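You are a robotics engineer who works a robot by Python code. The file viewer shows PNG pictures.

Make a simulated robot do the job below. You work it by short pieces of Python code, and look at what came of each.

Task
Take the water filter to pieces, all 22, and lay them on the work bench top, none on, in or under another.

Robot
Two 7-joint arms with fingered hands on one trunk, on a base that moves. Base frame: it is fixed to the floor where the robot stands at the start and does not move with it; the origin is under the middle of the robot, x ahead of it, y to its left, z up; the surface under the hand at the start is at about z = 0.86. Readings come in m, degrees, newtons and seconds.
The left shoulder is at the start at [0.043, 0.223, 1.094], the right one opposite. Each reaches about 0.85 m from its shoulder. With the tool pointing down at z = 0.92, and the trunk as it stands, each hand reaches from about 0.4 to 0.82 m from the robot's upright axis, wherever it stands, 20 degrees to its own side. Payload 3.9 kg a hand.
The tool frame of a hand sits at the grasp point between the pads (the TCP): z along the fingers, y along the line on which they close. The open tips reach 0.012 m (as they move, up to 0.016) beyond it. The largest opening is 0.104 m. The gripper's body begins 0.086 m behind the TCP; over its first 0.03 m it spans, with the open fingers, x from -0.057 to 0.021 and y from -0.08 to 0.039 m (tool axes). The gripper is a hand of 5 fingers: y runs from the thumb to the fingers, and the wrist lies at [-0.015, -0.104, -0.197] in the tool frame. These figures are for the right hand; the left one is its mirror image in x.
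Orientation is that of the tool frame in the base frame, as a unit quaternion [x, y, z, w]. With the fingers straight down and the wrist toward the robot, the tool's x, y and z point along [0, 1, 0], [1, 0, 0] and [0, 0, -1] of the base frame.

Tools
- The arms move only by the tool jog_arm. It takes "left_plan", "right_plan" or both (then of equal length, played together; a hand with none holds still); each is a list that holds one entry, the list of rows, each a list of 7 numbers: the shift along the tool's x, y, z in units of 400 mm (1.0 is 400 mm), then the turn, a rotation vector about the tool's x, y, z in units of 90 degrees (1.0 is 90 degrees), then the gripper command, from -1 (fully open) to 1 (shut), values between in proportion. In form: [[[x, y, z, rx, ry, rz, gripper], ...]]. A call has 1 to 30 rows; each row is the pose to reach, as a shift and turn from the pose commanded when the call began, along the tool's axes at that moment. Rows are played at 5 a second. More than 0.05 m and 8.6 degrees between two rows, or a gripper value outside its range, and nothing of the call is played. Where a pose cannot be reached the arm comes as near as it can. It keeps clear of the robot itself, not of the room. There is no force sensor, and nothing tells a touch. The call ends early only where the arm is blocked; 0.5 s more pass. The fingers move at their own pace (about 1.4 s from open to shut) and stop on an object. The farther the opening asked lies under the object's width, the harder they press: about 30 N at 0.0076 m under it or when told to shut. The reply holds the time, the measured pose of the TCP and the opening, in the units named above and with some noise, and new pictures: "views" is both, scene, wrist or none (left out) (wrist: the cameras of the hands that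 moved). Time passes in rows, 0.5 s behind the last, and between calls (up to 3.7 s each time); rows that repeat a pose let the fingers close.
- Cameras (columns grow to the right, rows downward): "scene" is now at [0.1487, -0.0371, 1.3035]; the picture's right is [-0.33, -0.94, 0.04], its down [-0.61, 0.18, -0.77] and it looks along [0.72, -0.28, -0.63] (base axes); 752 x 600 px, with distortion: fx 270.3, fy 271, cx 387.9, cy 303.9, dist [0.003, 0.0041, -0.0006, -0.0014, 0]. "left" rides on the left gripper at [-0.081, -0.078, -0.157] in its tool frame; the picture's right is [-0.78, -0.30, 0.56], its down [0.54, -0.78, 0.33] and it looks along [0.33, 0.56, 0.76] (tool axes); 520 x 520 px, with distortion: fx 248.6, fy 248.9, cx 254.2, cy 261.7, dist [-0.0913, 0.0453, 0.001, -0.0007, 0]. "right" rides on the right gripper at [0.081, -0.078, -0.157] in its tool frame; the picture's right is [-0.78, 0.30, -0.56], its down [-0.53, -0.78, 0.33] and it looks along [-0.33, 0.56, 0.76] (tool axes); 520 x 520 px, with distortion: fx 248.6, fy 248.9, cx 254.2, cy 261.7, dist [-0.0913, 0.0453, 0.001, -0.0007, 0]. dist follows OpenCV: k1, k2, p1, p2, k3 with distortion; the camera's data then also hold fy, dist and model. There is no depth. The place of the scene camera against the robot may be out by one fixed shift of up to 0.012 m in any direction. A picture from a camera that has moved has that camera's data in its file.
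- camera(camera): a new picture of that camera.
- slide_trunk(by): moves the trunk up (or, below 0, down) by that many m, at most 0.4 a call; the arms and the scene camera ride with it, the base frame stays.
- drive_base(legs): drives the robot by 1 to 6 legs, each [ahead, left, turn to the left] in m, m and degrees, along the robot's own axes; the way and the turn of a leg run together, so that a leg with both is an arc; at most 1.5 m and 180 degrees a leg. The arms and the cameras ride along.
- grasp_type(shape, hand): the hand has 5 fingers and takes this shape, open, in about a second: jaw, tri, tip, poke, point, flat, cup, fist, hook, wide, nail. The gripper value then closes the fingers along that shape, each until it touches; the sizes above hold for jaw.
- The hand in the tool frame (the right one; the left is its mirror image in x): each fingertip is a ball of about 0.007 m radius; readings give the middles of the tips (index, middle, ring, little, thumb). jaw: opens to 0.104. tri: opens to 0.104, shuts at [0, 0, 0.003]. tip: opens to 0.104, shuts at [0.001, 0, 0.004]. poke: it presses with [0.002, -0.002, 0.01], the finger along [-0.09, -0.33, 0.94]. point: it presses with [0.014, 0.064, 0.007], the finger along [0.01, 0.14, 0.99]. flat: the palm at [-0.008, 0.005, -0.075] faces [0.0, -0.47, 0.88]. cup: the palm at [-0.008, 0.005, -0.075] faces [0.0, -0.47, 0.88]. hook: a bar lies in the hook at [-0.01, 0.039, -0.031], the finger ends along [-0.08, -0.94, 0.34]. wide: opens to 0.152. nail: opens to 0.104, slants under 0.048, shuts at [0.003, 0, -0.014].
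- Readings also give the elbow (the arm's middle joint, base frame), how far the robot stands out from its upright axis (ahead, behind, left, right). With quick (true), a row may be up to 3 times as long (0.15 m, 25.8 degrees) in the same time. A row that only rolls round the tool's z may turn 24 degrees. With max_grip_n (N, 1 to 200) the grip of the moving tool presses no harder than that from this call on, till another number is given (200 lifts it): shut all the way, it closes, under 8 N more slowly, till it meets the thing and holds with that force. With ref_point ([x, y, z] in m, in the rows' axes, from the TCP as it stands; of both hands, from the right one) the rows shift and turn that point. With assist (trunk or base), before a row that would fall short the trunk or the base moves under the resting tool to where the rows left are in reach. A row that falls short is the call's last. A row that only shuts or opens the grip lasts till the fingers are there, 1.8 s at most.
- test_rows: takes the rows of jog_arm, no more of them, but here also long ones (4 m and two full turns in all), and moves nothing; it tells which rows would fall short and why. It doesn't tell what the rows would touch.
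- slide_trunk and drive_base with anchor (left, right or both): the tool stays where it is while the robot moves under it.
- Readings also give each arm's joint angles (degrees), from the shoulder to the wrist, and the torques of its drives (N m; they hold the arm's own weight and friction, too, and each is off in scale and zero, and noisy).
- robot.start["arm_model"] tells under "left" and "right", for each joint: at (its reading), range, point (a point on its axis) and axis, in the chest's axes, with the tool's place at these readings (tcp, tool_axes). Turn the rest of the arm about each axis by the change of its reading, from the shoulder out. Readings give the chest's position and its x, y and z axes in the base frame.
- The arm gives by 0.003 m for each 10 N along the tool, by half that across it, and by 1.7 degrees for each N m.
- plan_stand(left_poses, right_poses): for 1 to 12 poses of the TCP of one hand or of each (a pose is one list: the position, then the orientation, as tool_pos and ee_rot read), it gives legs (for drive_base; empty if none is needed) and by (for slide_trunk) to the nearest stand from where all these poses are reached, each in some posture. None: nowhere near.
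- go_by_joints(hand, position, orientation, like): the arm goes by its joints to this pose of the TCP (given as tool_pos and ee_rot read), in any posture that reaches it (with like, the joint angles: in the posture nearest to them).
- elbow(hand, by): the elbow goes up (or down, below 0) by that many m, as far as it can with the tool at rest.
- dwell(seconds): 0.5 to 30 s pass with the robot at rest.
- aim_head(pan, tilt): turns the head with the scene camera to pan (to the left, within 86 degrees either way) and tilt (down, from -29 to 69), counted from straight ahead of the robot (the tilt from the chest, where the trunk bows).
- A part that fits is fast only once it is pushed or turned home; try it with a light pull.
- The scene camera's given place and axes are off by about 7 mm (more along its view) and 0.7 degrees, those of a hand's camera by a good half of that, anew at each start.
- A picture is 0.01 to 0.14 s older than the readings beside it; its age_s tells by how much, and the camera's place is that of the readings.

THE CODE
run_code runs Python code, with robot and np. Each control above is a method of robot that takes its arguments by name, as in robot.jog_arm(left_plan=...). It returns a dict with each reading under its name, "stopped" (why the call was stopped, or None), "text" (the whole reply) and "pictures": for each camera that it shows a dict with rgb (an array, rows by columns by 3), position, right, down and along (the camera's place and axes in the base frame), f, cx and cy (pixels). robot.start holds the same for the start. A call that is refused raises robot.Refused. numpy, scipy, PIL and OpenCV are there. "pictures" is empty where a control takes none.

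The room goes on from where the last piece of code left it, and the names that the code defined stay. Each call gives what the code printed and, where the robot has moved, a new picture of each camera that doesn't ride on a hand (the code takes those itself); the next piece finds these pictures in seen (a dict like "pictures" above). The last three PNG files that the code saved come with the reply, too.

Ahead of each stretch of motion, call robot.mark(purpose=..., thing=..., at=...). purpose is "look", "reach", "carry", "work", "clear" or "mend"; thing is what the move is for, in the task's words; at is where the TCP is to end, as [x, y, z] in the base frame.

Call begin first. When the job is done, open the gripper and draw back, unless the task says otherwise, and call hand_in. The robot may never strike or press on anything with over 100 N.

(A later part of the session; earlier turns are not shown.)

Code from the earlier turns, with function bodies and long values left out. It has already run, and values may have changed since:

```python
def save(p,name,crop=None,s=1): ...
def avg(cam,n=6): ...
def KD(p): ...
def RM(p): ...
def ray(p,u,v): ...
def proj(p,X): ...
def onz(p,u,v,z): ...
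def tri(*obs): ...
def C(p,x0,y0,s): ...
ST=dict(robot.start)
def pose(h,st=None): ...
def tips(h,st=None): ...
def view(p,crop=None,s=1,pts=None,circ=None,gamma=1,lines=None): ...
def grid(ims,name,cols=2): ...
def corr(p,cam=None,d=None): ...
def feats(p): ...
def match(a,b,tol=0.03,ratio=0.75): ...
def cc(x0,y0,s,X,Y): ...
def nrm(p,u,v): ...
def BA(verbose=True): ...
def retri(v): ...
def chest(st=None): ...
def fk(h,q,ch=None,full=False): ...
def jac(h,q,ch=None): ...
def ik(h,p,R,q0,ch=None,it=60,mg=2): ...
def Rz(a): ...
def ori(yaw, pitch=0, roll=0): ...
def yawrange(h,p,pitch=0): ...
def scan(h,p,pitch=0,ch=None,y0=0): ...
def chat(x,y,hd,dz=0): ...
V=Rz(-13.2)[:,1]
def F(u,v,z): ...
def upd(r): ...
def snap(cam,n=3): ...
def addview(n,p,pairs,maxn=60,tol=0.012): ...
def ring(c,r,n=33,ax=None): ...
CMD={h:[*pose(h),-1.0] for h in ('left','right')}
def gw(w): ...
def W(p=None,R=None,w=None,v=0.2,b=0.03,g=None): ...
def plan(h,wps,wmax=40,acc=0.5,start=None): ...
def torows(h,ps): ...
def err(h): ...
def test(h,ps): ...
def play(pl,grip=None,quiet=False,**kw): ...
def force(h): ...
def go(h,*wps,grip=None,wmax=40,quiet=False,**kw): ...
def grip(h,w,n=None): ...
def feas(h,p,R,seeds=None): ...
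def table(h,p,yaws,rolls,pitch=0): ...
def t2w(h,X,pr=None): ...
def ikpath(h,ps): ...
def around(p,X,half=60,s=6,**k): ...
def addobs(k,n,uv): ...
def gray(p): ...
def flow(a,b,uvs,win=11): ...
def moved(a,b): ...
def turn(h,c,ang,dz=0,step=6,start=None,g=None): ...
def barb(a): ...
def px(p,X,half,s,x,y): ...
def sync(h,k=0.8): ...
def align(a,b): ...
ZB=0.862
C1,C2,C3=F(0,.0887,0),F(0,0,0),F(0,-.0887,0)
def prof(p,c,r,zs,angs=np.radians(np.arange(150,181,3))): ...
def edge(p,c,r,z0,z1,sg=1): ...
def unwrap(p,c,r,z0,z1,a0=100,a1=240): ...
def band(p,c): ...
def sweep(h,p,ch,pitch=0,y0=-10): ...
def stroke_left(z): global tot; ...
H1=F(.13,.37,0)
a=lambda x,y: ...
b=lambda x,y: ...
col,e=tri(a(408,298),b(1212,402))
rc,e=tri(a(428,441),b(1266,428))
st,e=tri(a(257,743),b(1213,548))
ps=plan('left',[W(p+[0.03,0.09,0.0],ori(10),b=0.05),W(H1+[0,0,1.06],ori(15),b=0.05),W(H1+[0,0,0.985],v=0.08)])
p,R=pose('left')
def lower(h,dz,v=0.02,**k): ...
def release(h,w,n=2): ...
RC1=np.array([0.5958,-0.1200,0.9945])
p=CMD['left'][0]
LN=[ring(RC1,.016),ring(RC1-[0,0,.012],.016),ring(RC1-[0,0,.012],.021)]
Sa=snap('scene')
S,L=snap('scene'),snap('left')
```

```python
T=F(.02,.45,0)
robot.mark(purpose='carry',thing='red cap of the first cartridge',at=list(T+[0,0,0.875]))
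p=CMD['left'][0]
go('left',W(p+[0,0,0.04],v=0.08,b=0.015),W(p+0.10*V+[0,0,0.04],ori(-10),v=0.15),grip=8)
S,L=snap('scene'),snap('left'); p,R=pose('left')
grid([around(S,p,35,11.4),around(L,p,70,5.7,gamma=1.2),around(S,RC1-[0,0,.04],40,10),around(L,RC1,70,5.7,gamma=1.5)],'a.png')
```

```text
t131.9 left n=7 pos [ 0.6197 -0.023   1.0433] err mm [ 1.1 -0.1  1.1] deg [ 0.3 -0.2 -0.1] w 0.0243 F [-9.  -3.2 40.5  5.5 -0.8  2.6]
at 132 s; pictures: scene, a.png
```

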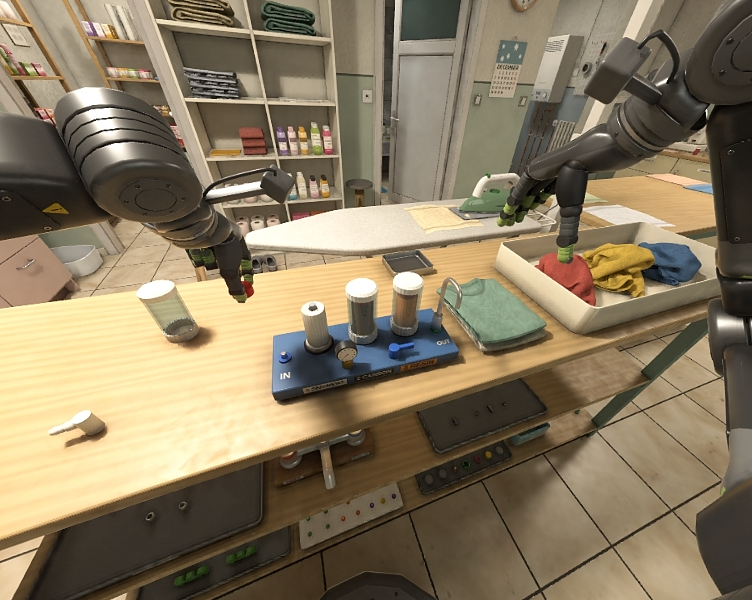

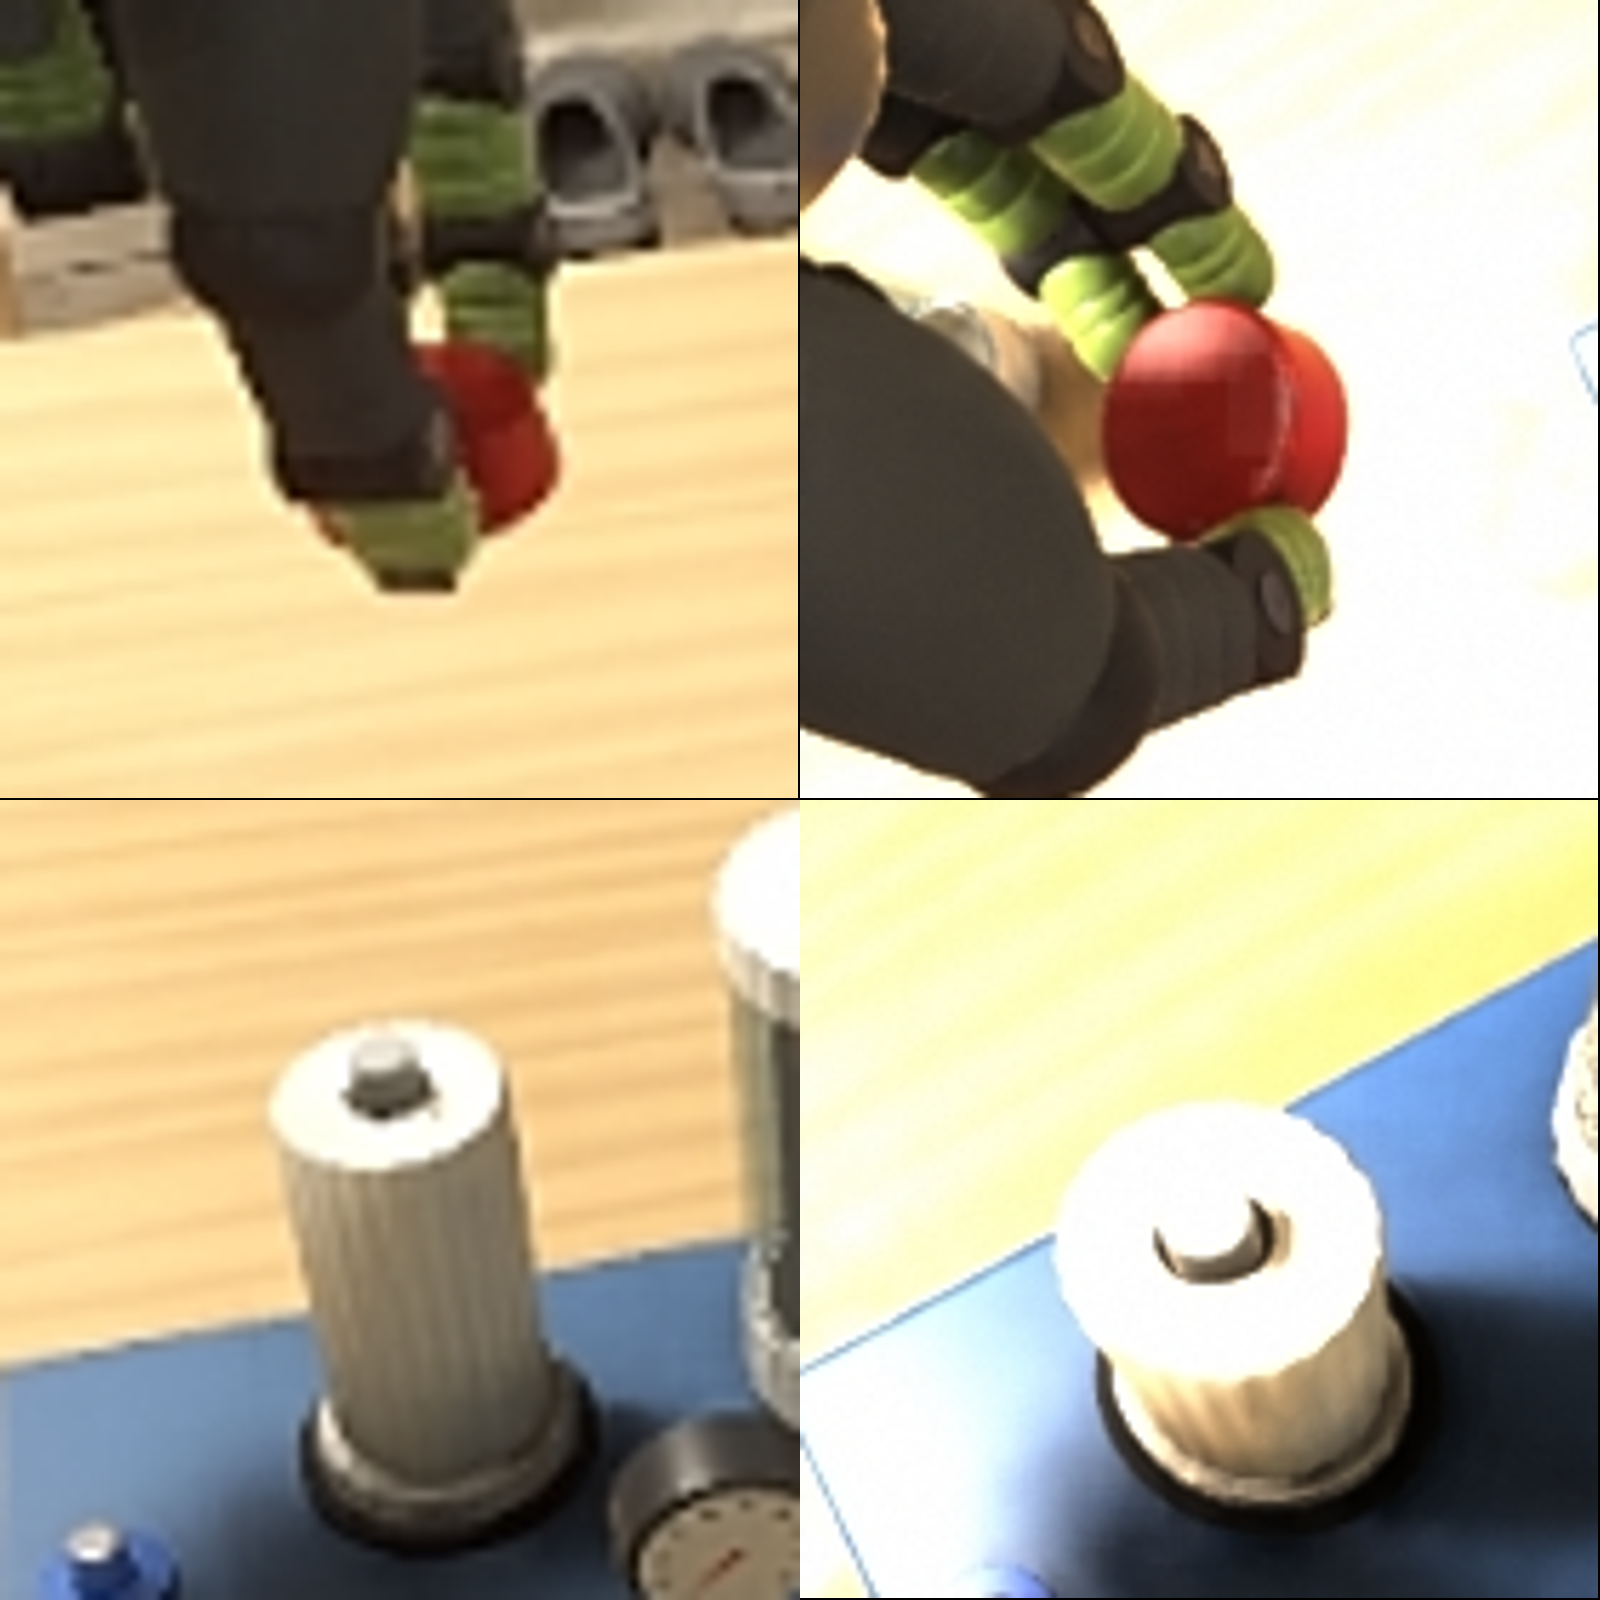

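```python
sync('left',0.5)
go('left',W(T+[0,0,0.94],ori(10),b=0.05),W(T+[0,0,0.879],v=0.08,b=0.003),W(T+[0,0,0.8735],v=0.02))
robot.mark(purpose='clear',thing='red cap of the first cartridge',at=list(T+[0,0,0.93]))
play({'left':release('left',0.052,1)})
A1=np.array([0.5962,-0.1200,0])
robot.mark(purpose='reach',thing='first cartridge',at=list(A1+[0,0,0.970]))
go('left',W(T+[0,0,0.95],v=0.15,b=0.04),W(A1+0.05*V+[0,0,1.04],ori(-15),w=0.062,b=0.05),W(A1+[0,0,1.03],ori(-20),b=0.02),W(A1+[0,0,1.002],v=0.08))
S,L=snap('scene'),snap('left')
LN=[ring(A1+[0,0,.9825],.0203),ring(A1+[0,0,.989],.006)]
grid([around(S,T+[0,0,.87],40,10),around(L,A1+[0,0,.98],80,5,gamma=1.5,lines=LN)],'a.png')
```

```text
t134.9 left n=13 pos [0.6981 0.2269 0.8735] err mm [0.4 0.9 0. ] deg [-0.1 -0.1 -0.2] w 0.0234 F [ 2.1 -1.  36.5  2.5  3.4  0.3]
t136.9 left n=1 pos [0.6983 0.227  0.8733] err mm [ 0.6  1.  -0.2] deg [-0.1 -0.1 -0.2] w 0.0512 F [ 2.  -0.4 37.8  2.5  3.7  0.2]
t140.2 left n=14 pos [ 0.5928 -0.1196  1.0017] err mm [-3.4  0.4 -0.3] deg [-0.2  0.3  0. ] w 0.0618 F [-6.2 -4.9 40.7  6.  -1.5  2.6]
at 140 s; pictures: scene, a.png
```

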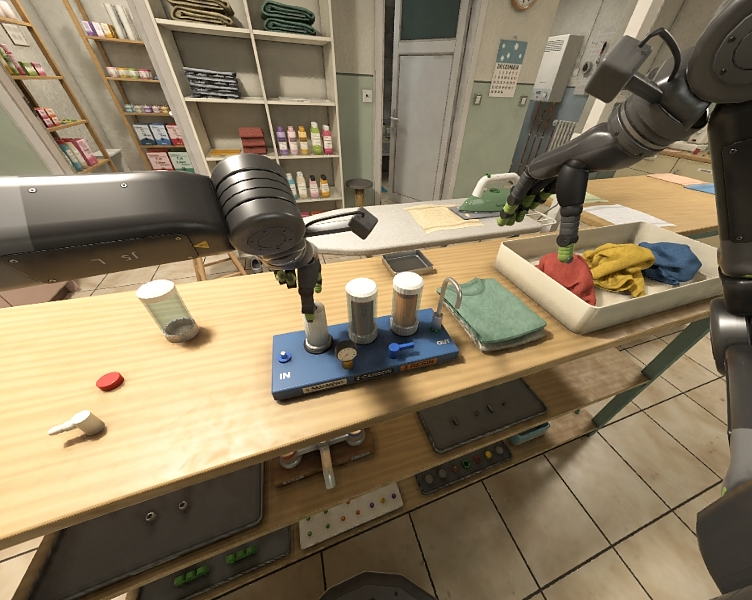

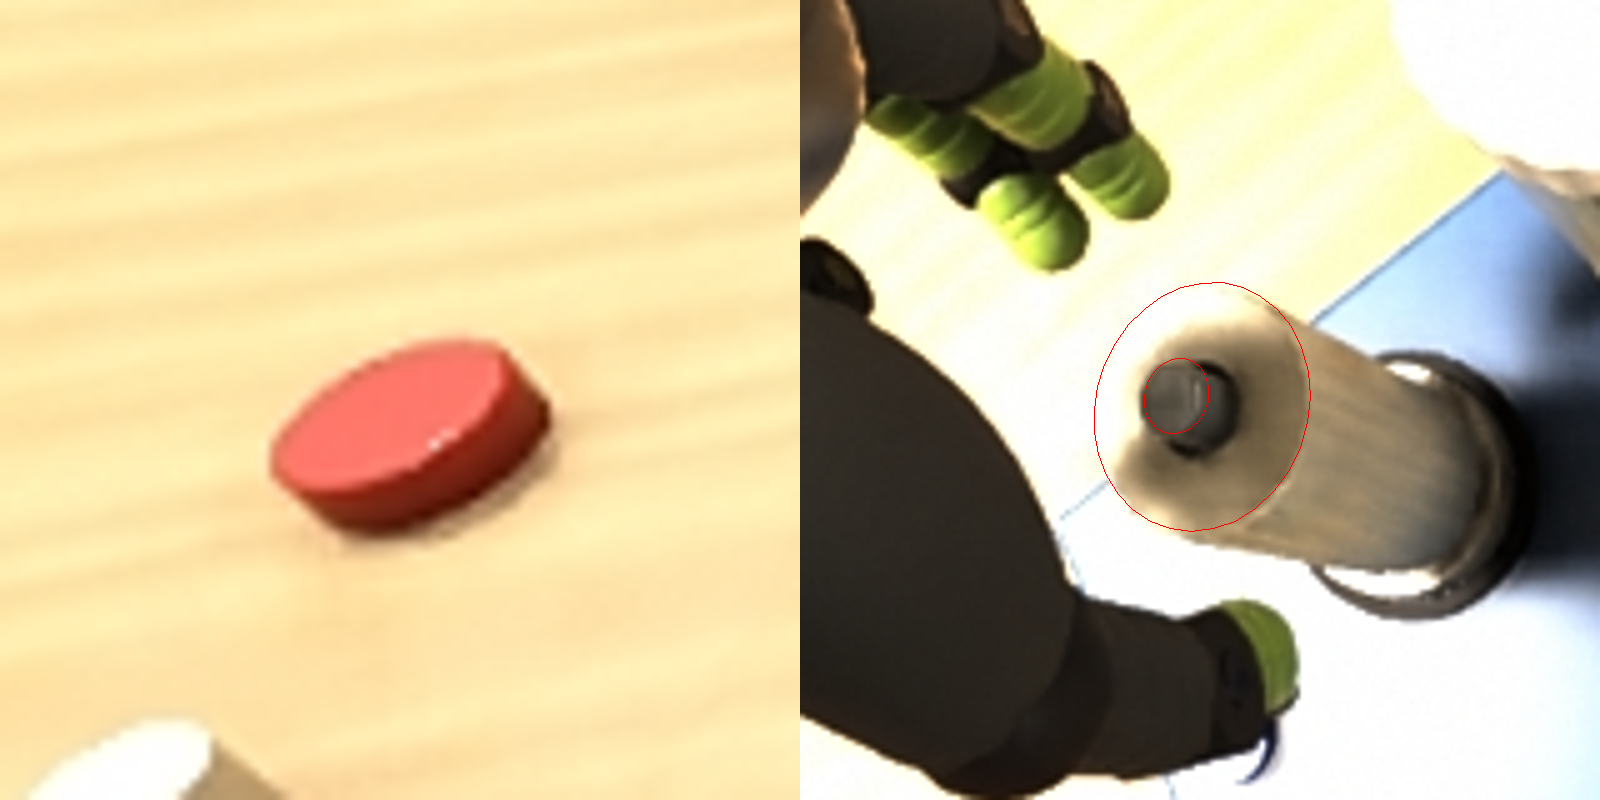

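```python
sync('left',0.5)
go('left',W(A1+[0,0,0.977],w=0.058,v=0.06))
grip('left',0.0,14); print(ST['left_fingertips'])
T=F(.15,.27,0)
robot.mark(purpose='carry',thing='first cartridge',at=list(T+[0,0,0.935]))
lower('left',-0.012,v=0.03)
S,L=snap('scene'),snap('left')
grid([around(S,A1+[0,0,.94],40,10),around(L,A1+[0,0,.97],80,5,gamma=1.5,lines=LN)],'a.png')
```

```text
t141.3 left n=3 pos [ 0.5974 -0.1184  0.9771] err mm [1.2 1.6 0.1] deg [-0.1  0.1  0. ] w 0.058 F [-5.9 -3.4 39.8  5.5 -1.3  2. ]
t142.9 left n=1 pos [ 0.5972 -0.1186  0.9772] err mm [1.  1.4 0.2] deg [-0.1  0.1  0. ] w 0.0343 F [-7.6 -0.3 41.6  5.5 -1.7  2.1]
[[-0.0084, 0.0244, 0.0041], [0.0094, 0.0224, 0.0031], [0.0255, -0.0072, -0.0592], [0.0359, -0.0084, -0.0635], [-0.0003, -0.0281, 0.003]]
t144.0 left n=3 pos [ 0.5977 -0.1202  0.9889] err mm [ 1.5 -0.2 -0.1] deg [-0.1  0.1  0. ] w 0.0324 F [-9.4 -1.1 41.1  5.5 -2.3  2.4]
at 144 s; pictures: scene, a.png
```

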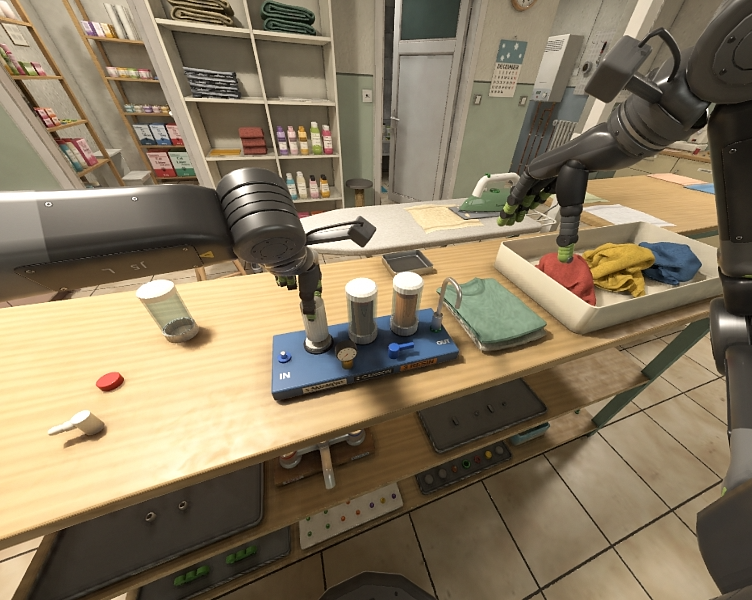

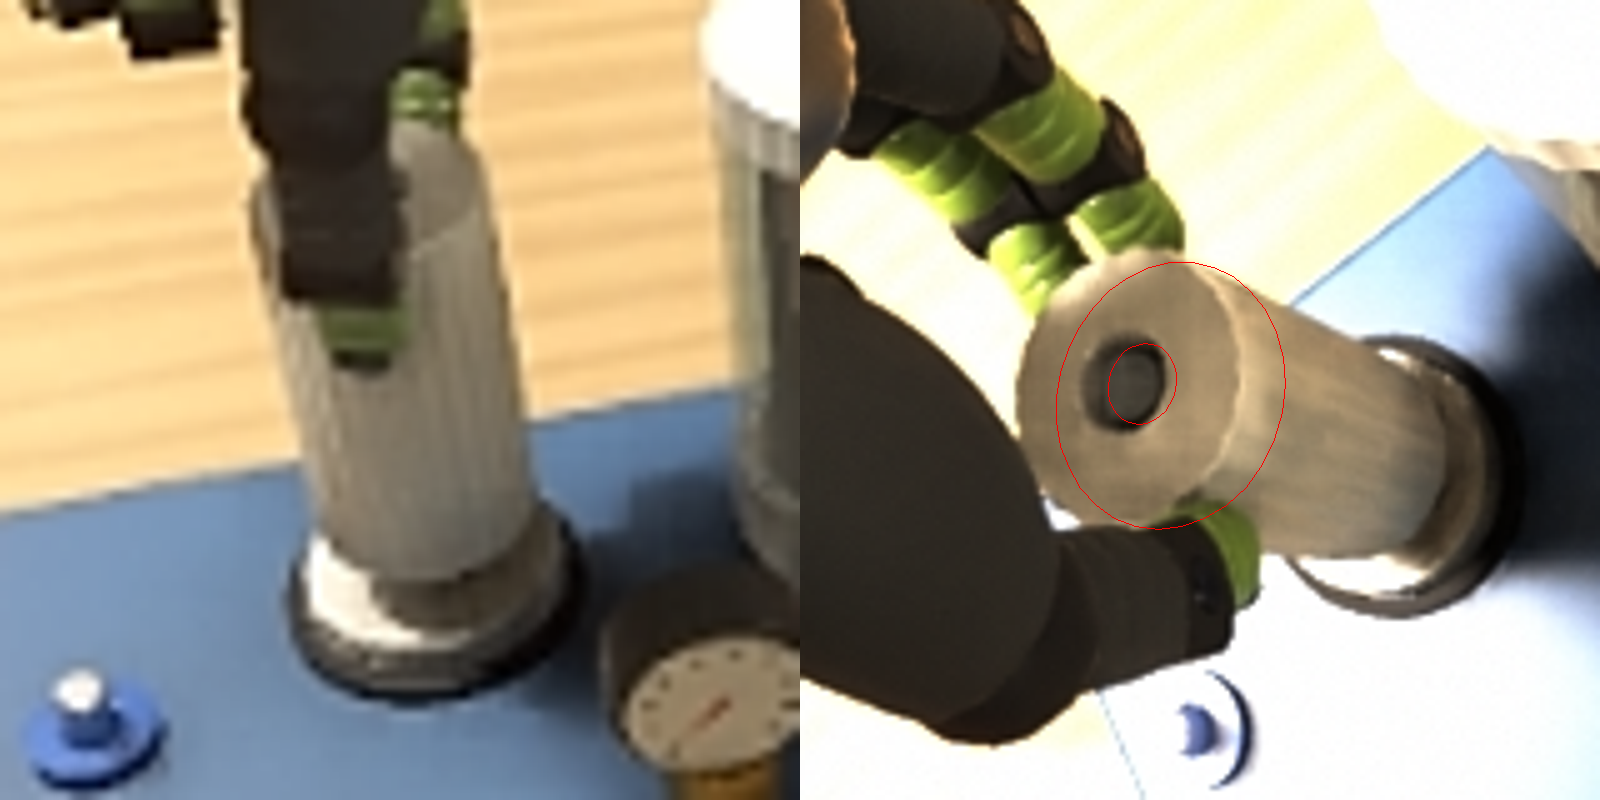

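```python
p=CMD['left'][0]
go('left',W(p+[0,0,0.09],v=0.07))
S,L=snap('scene'),snap('left'); p,R=pose('left')
grid([around(S,A1+[0,0,.99],60,6.6),around(L,A1+[0,0,1.0],80,5,gamma=1.5),around(S,A1+[0,0,.90],25,16)],'a.png')
```

```text
t146.0 left n=7 pos [ 0.5973 -0.1216  1.0781] err mm [ 1.1 -1.6 -0.9] deg [-0.1  0.1  0. ] w 0.0325 F [-9.7 -3.4 40.   5.4 -2.   3.1]
at 146 s; pictures: scene, a.png
```

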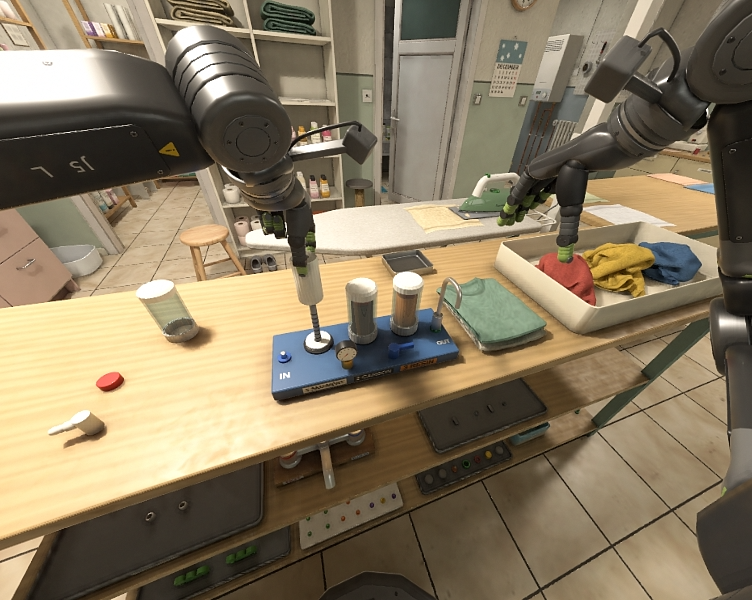

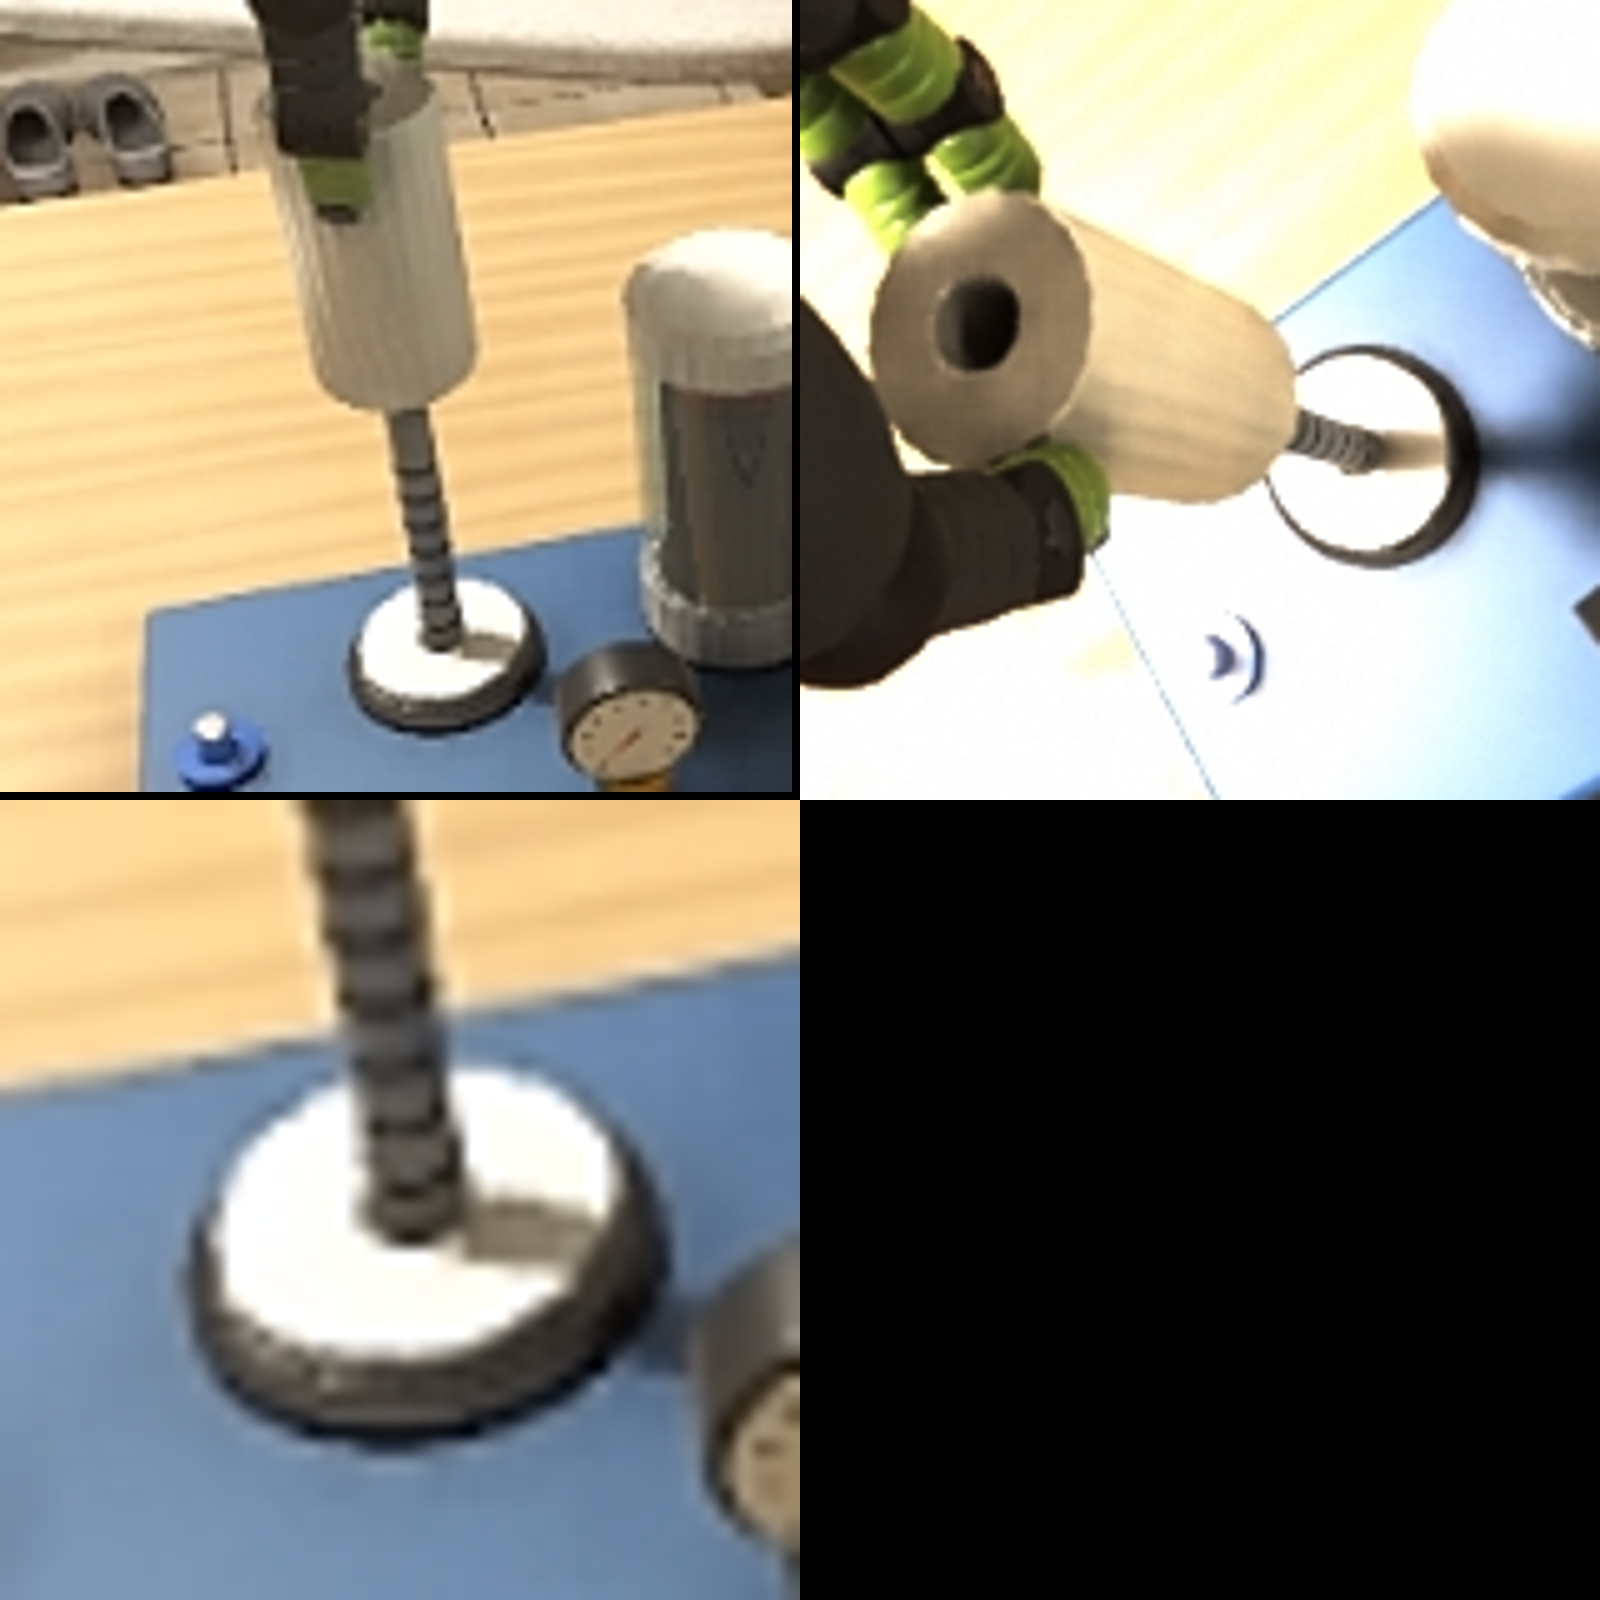

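```python
a=lambda x,y:px(S,A1+[0,0,.90],25,16,x,y-800); b=lambda x,y:px(L,A1+[0,0,1.0],80,5,x-800,y)
boss,e=tri(a(415,1212),b(1360,456)); print('boss top',boss,e)
S3,L3=S,L
sync('left',0.5)
p=CMD['left'][0]
go('left',W(p+[0.03,0.06,0.005],b=0.04),W(T+[0,0,1.0],ori(0),b=0.05),W(T+[0,0,0.944],v=0.08))
S,L=snap('scene'),snap('left'); p,R=pose('left')
LN=[ring(p+[0,0,-.073],.02),ring([p[0],p[1],ZB],.02)]
LB=[ring(A1+[0,0,.903],.0255),ring(A1+[0,0,.893],.030),ring(A1+[0,0,.889],.030),ring(A1+[0,0,.903],.006),ring(A1+[0,0,.989],.006)]
grid([around(S,p-[0,0,.04],40,10,lines=LN),around(L,p-[0,0,.04],80,5,gamma=2,lines=LN),around(S,A1+[0,0,.93],33,12,lines=LB),around(L3,A1+[0,0,.9],40,10,gamma=1,lines=LB)],'a.png')
```

```text
boss top [ 0.5947 -0.1197  0.9011] [0.0006, 0.0006]
t148.7 left n=11 pos [0.7849 0.0229 0.9461] err mm [1.7 1.8 2.1] deg [ 0.1 -0.1 -0.2] w 0.0324 F [-5.1 -1.5 43.4  4.3  0.8  1.7]
at 149 s; pictures: scene, a.png
```

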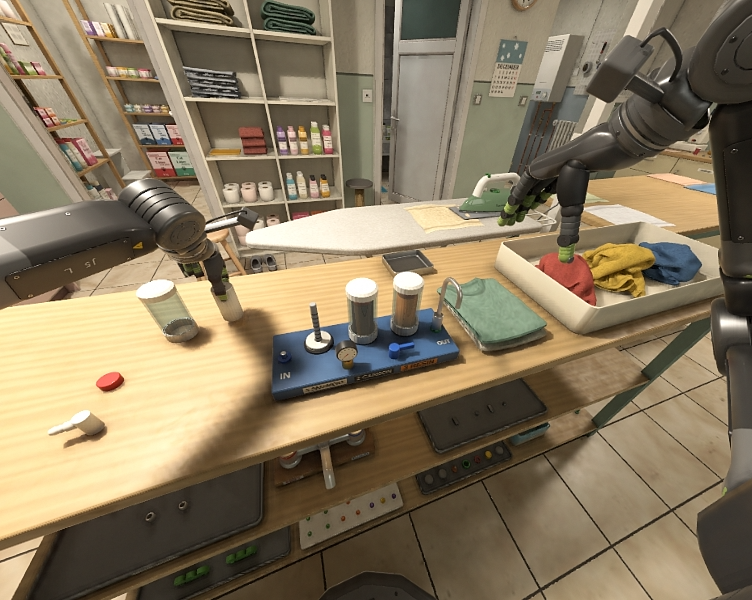

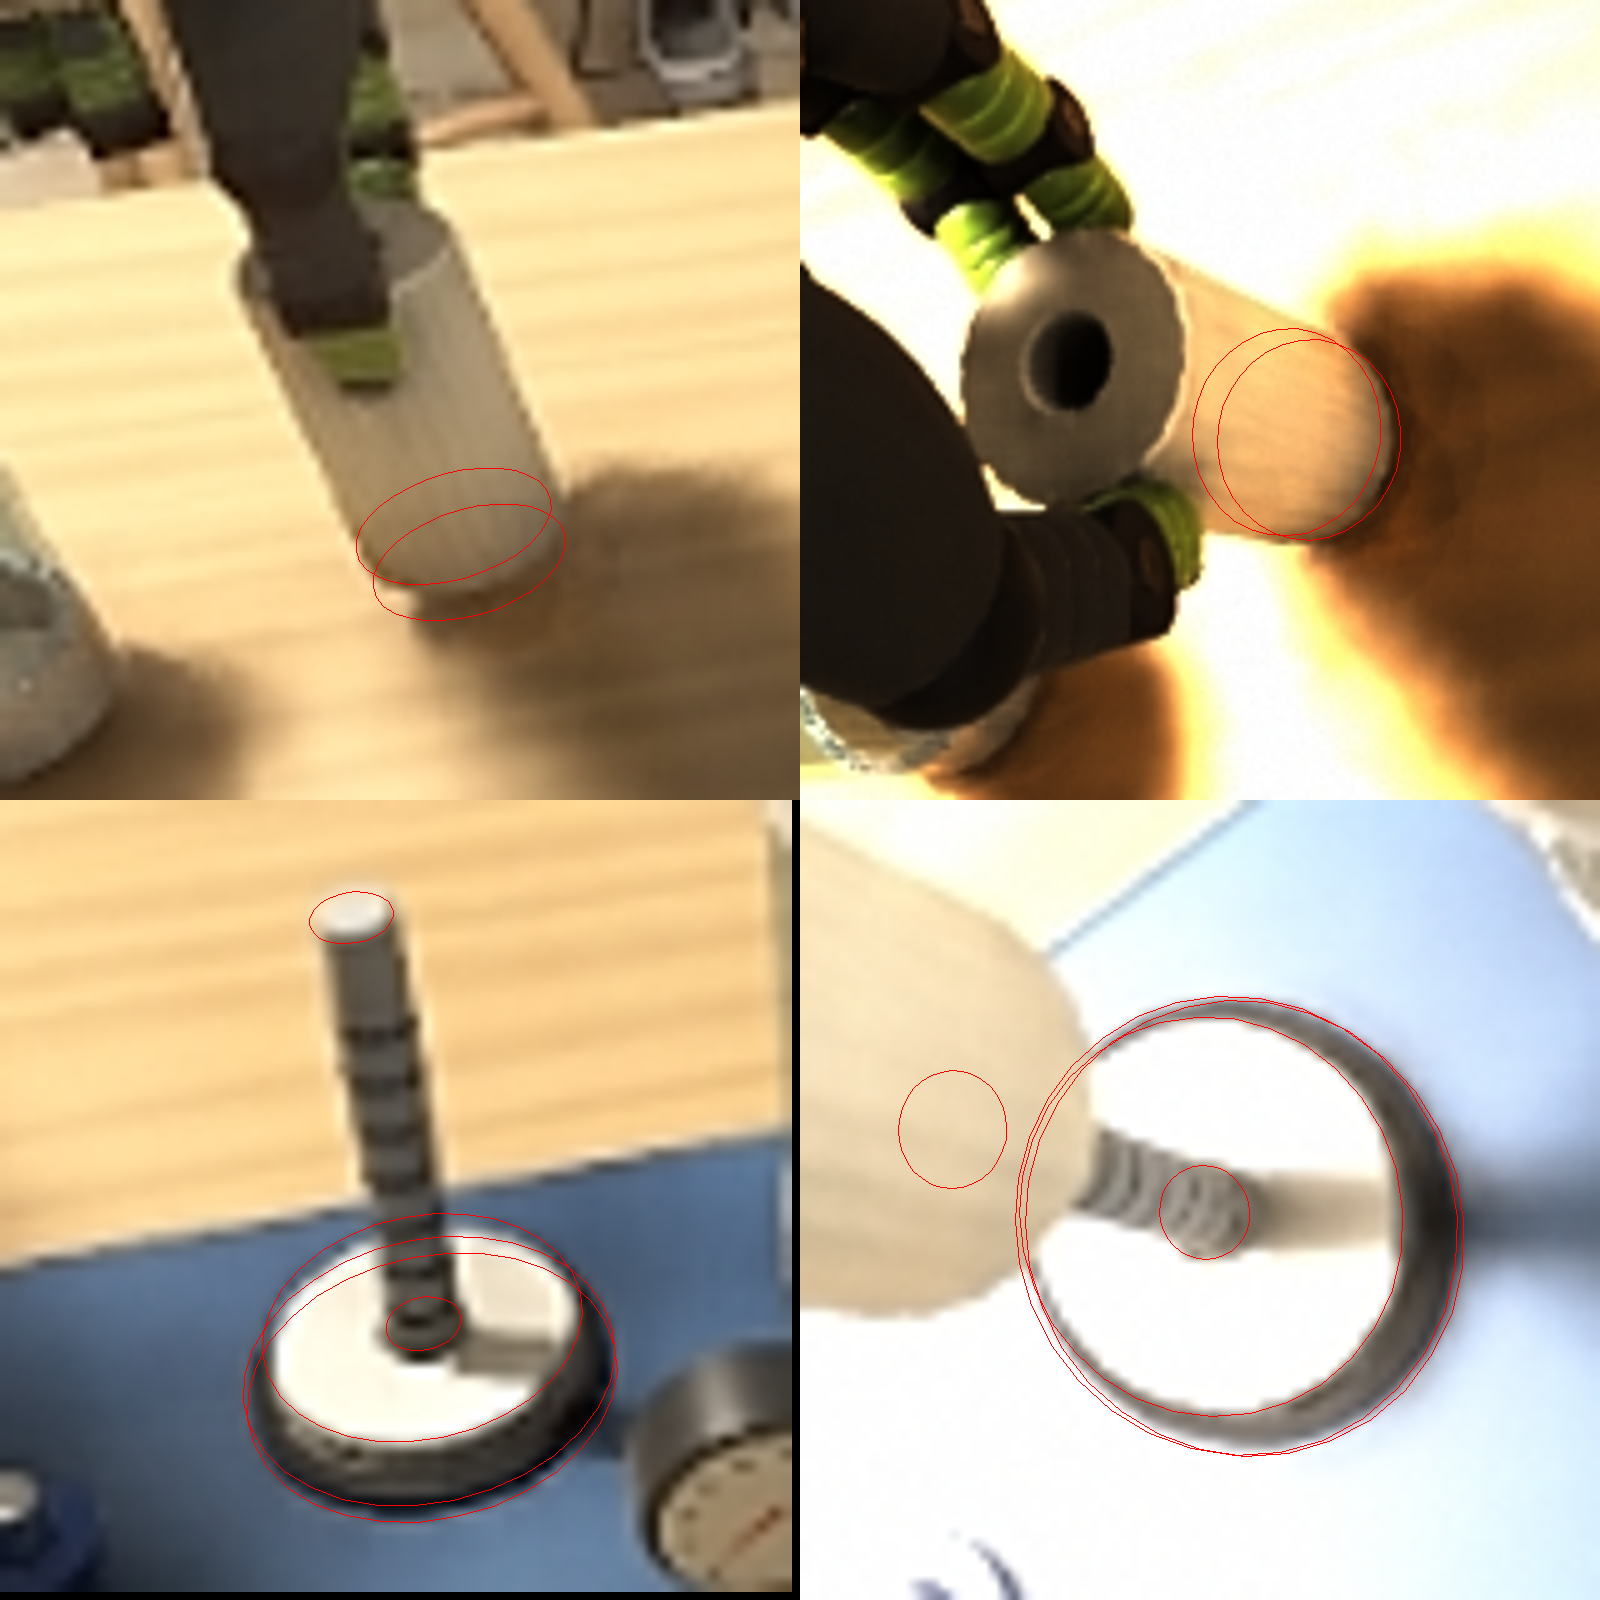

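```python
lower('left',0.0075)
robot.mark(purpose='clear',thing='first cartridge',at=list(T+[0,0,1.0]))
play({'left':release('left',0.058,1)})
sync('left',0.6)
A1=np.array([0.5957,-0.1200,0])
Rg=ori(-13,0,-68); pg=A1+[0,0,0.966]-0.0035*Rg[:,2]
robot.mark(purpose='reach',thing='first core rod',at=list(pg))
p=CMD['left'][0]
ps=plan('left',[W(p+[0,0,0.07],v=0.12,b=0.035),W(F(0.0,0.21,1.03),ori(-10,0,-45),w=0.04,b=0.05),W(pg-0.05*Rg[:,2],Rg,w=0.036,b=0.01,v=0.12),W(pg-0.025*Rg[:,2],v=0.05)])
print(len(ps),ikpath('left',ps),test('left',ps))
play({'left':ps})
S,L=snap('scene'),snap('left')
LN=[ring(A1+[0,0,z],.006) for z in (.901,.966,.989)]
grid([around(S,pg,50,8,lines=LN,circ=[(t,0.007) for t in tips('left')]),around(L,pg,80,5,gamma=1.5,lines=LN)],'a.png')
```

```text
t149.5 left n=2 pos [0.7844 0.0221 0.94  ] err mm [1.2 1.  3.5] deg [ 0.1 -0.1 -0.2] w 0.0327 F [-10.1   0.9  44.2   4.   -0.1   1.6]
t151.2 left n=1 pos [0.783  0.0214 0.9384] err mm [-0.2  0.3  1.9] deg [ 0.1 -0.1 -0.2] w 0.0581 F [-7.7 -1.2 43.3  4.4  0.5  1.6]
15 (np.float64(0.0002), array([  78.,   44.,  -77.,  108., -124.,   23.,  -81.])) every row is in reach
left fingertips at the last pose, as now bent (base frame): [[0.636, -0.109, 0.984], [0.638, -0.102, 0.967], [0.609, -0.031, 0.975], [0.611, -0.023, 0.967], [0.566, -0.088, 0.976]]
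t154.7 left n=15 pos [ 0.6016 -0.0928  0.9771] err mm [-0.   1.5  0.4] deg [ 0.  -0.3 -0. ] w 0.0347 F [ 31.6  15.8  48.2  13.8   6.8 -17.8]
at 155 s; pictures: scene, a.png
```

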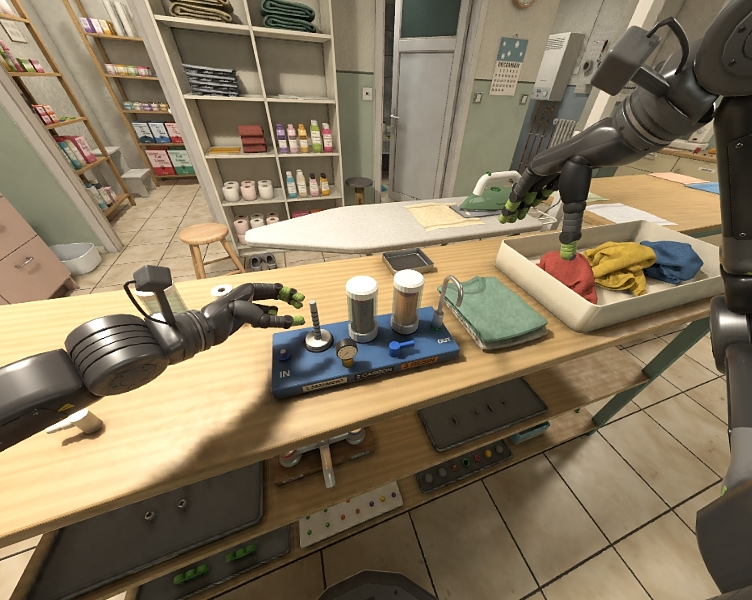

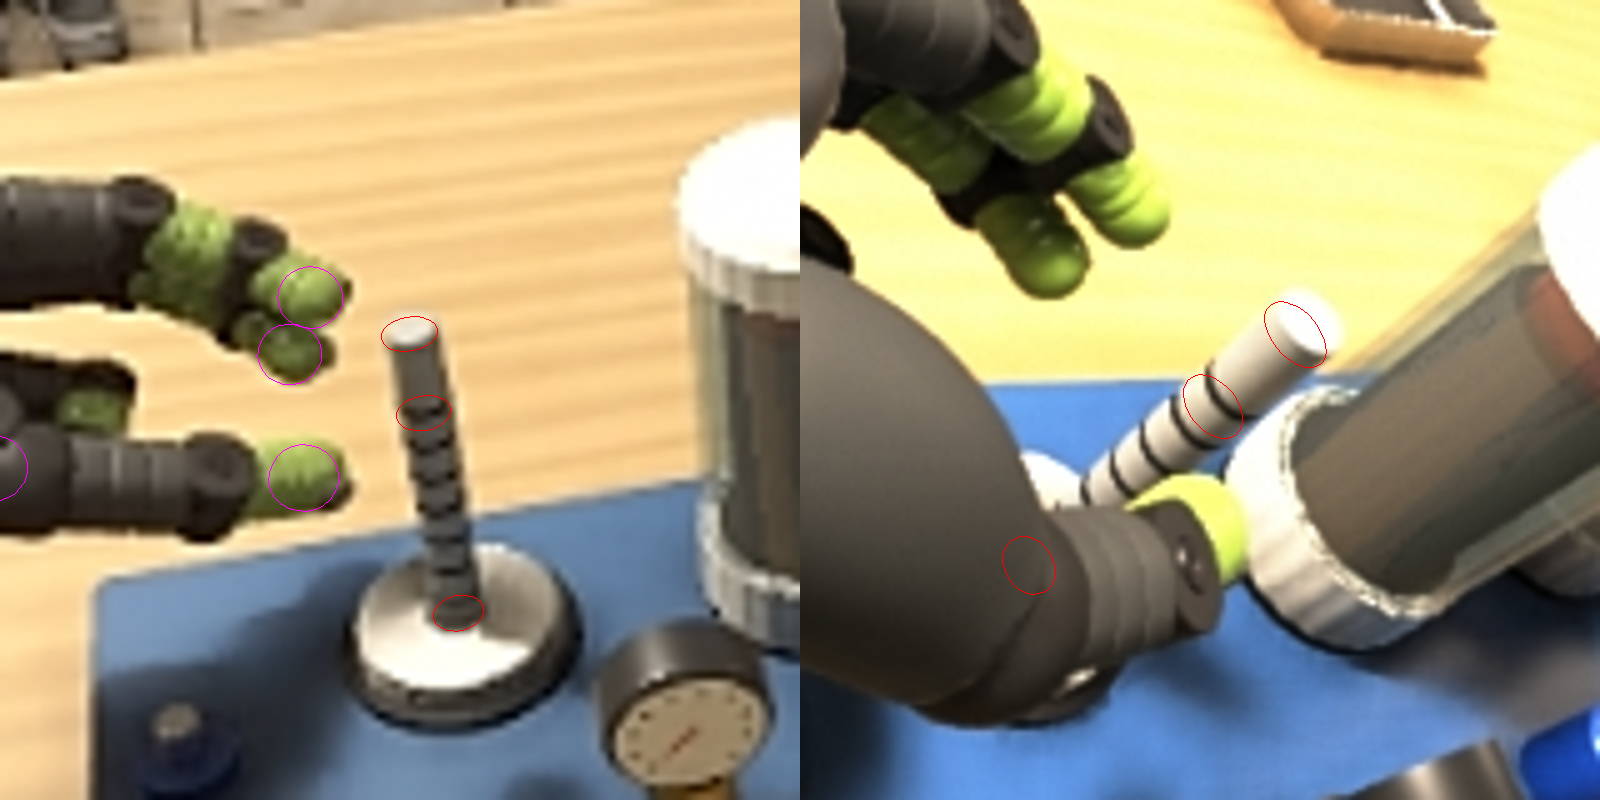

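```python
sync('left',0.7)
pg=A1+[0,0,0.966]-0.002*Rg[:,2]
go('left',W(pg,w=0.032,v=0.04))
grip('left',0.0,18); print(ST['left_fingertips'])
Sa=snap('scene')
robot.mark(purpose='work',thing='first core rod',at=list(pg+[0,0,0.008]))
lower('left',-0.008); print(ST['left_fingertips'])
S,L=snap('scene'),snap('left'); moved(Sa,S)
grid([around(S,pg-[0,0,.02],40,10,lines=LN),around(L,pg,80,5,gamma=1.5,lines=LN)],'a.png')
```

```text
t155.9 left n=4 pos [ 0.5958 -0.1177  0.9684] err mm [-0.3  0.5  1.7] deg [-0.1 -0.1  0. ] w 0.0316 F [ 39.2  10.4  48.8  14.8   7.1 -19.2]
t157.5 left n=1 pos [ 0.5961 -0.1176  0.9681] err mm [-0.   0.6  1.4] deg [ 0.  -0.1 -0. ] w 0.0035 F [ 36.1  10.7  48.5  14.7   6.8 -18.2]
[[-0.0103, 0.0038, 0.0039], [0.0085, 0.009, 0.0027], [0.025, -0.0064, -0.0582], [0.0363, -0.0086, -0.064], [-0.0005, -0.0106, 0.003]]
t158.5 left n=3 pos [ 0.5967 -0.1169  0.9752] err mm [0.6 1.3 0.5] deg [ 0.  -0.1 -0. ] w 0.0024 F [ 35.9   9.6  51.   15.3   6.9 -17.8]
[[-0.0086, 0.0043, 0.0043], [0.0087, 0.0087, 0.004], [0.0247, -0.0064, -0.0638], [0.0368, -0.0062, -0.0689], [-0.0005, -0.0106, 0.003]]
cap1 [-0.22 -3.43] cap3 [-0.02  0.  ] gauge [0.01 0.01] FL [0.18 0.45] label1 [ 6.89 -1.62] OUT [ 0.05 -0.01] inlet [2.42 0.15] tray [-0.09  0.02] basket [0.15 0.13]
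at 158 s; pictures: scene, a.png
```

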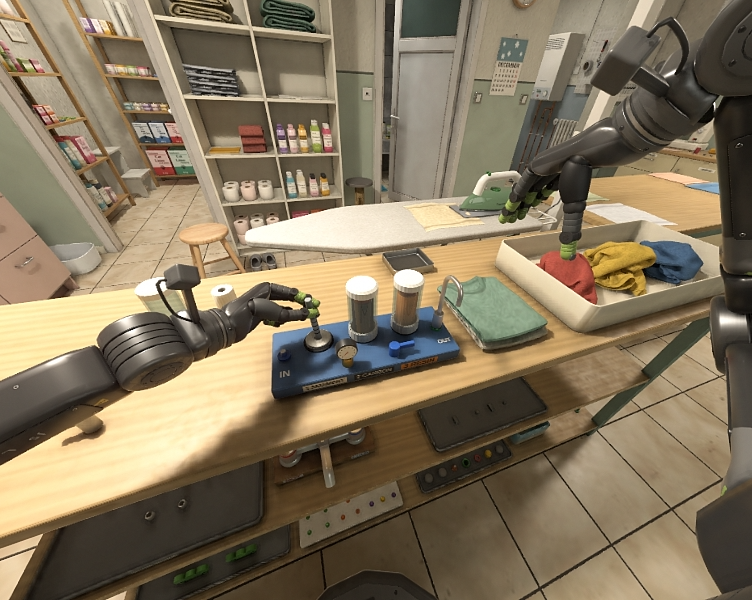

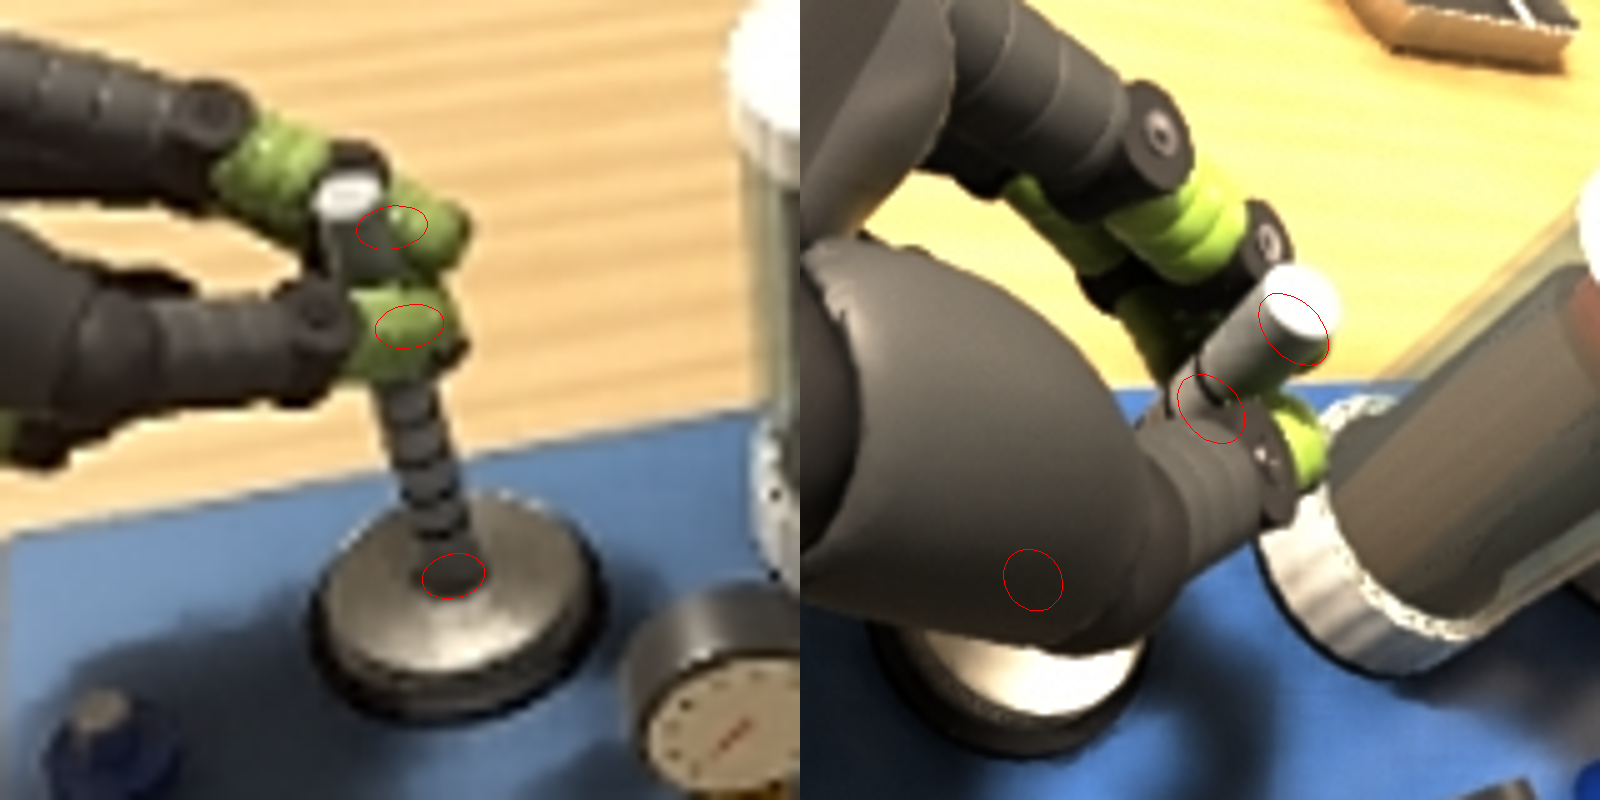

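```python
robot.mark(purpose='carry',thing='first core rod',at=list(F(.035,.30,.875)))
p=CMD['left'][0]
go('left',W(p+[0,0,0.03],v=0.04,b=0.01),W(p+[0,0,0.045]+0.03*V,v=0.08),grip=8); print(ST['left_fingertips'])
S,L=snap('scene'),snap('left'); p,R=pose('left')
grid([around(S,p-[0,0,.03],50,8),around(L,p,100,4,gamma=1.5),around(S,A1+[0,0,.9],25,16)],'a.png')
```

```text
t160.1 left n=6 pos [ 0.6059 -0.0905  1.0232] err mm [ 2.9 -1.5  3.5] deg [-0.1 -0.2 -0.1] w 0.0027 F [ 30.   10.2  49.9  14.4   6.  -15.2]
[[-0.008, 0.0036, 0.004], [0.0091, 0.0092, 0.0036], [0.0251, -0.0042, -0.0661], [0.0371, -0.0051, -0.0714], [-0.0009, -0.0118, 0.0029]]
at 160 s; pictures: scene, a.png
```

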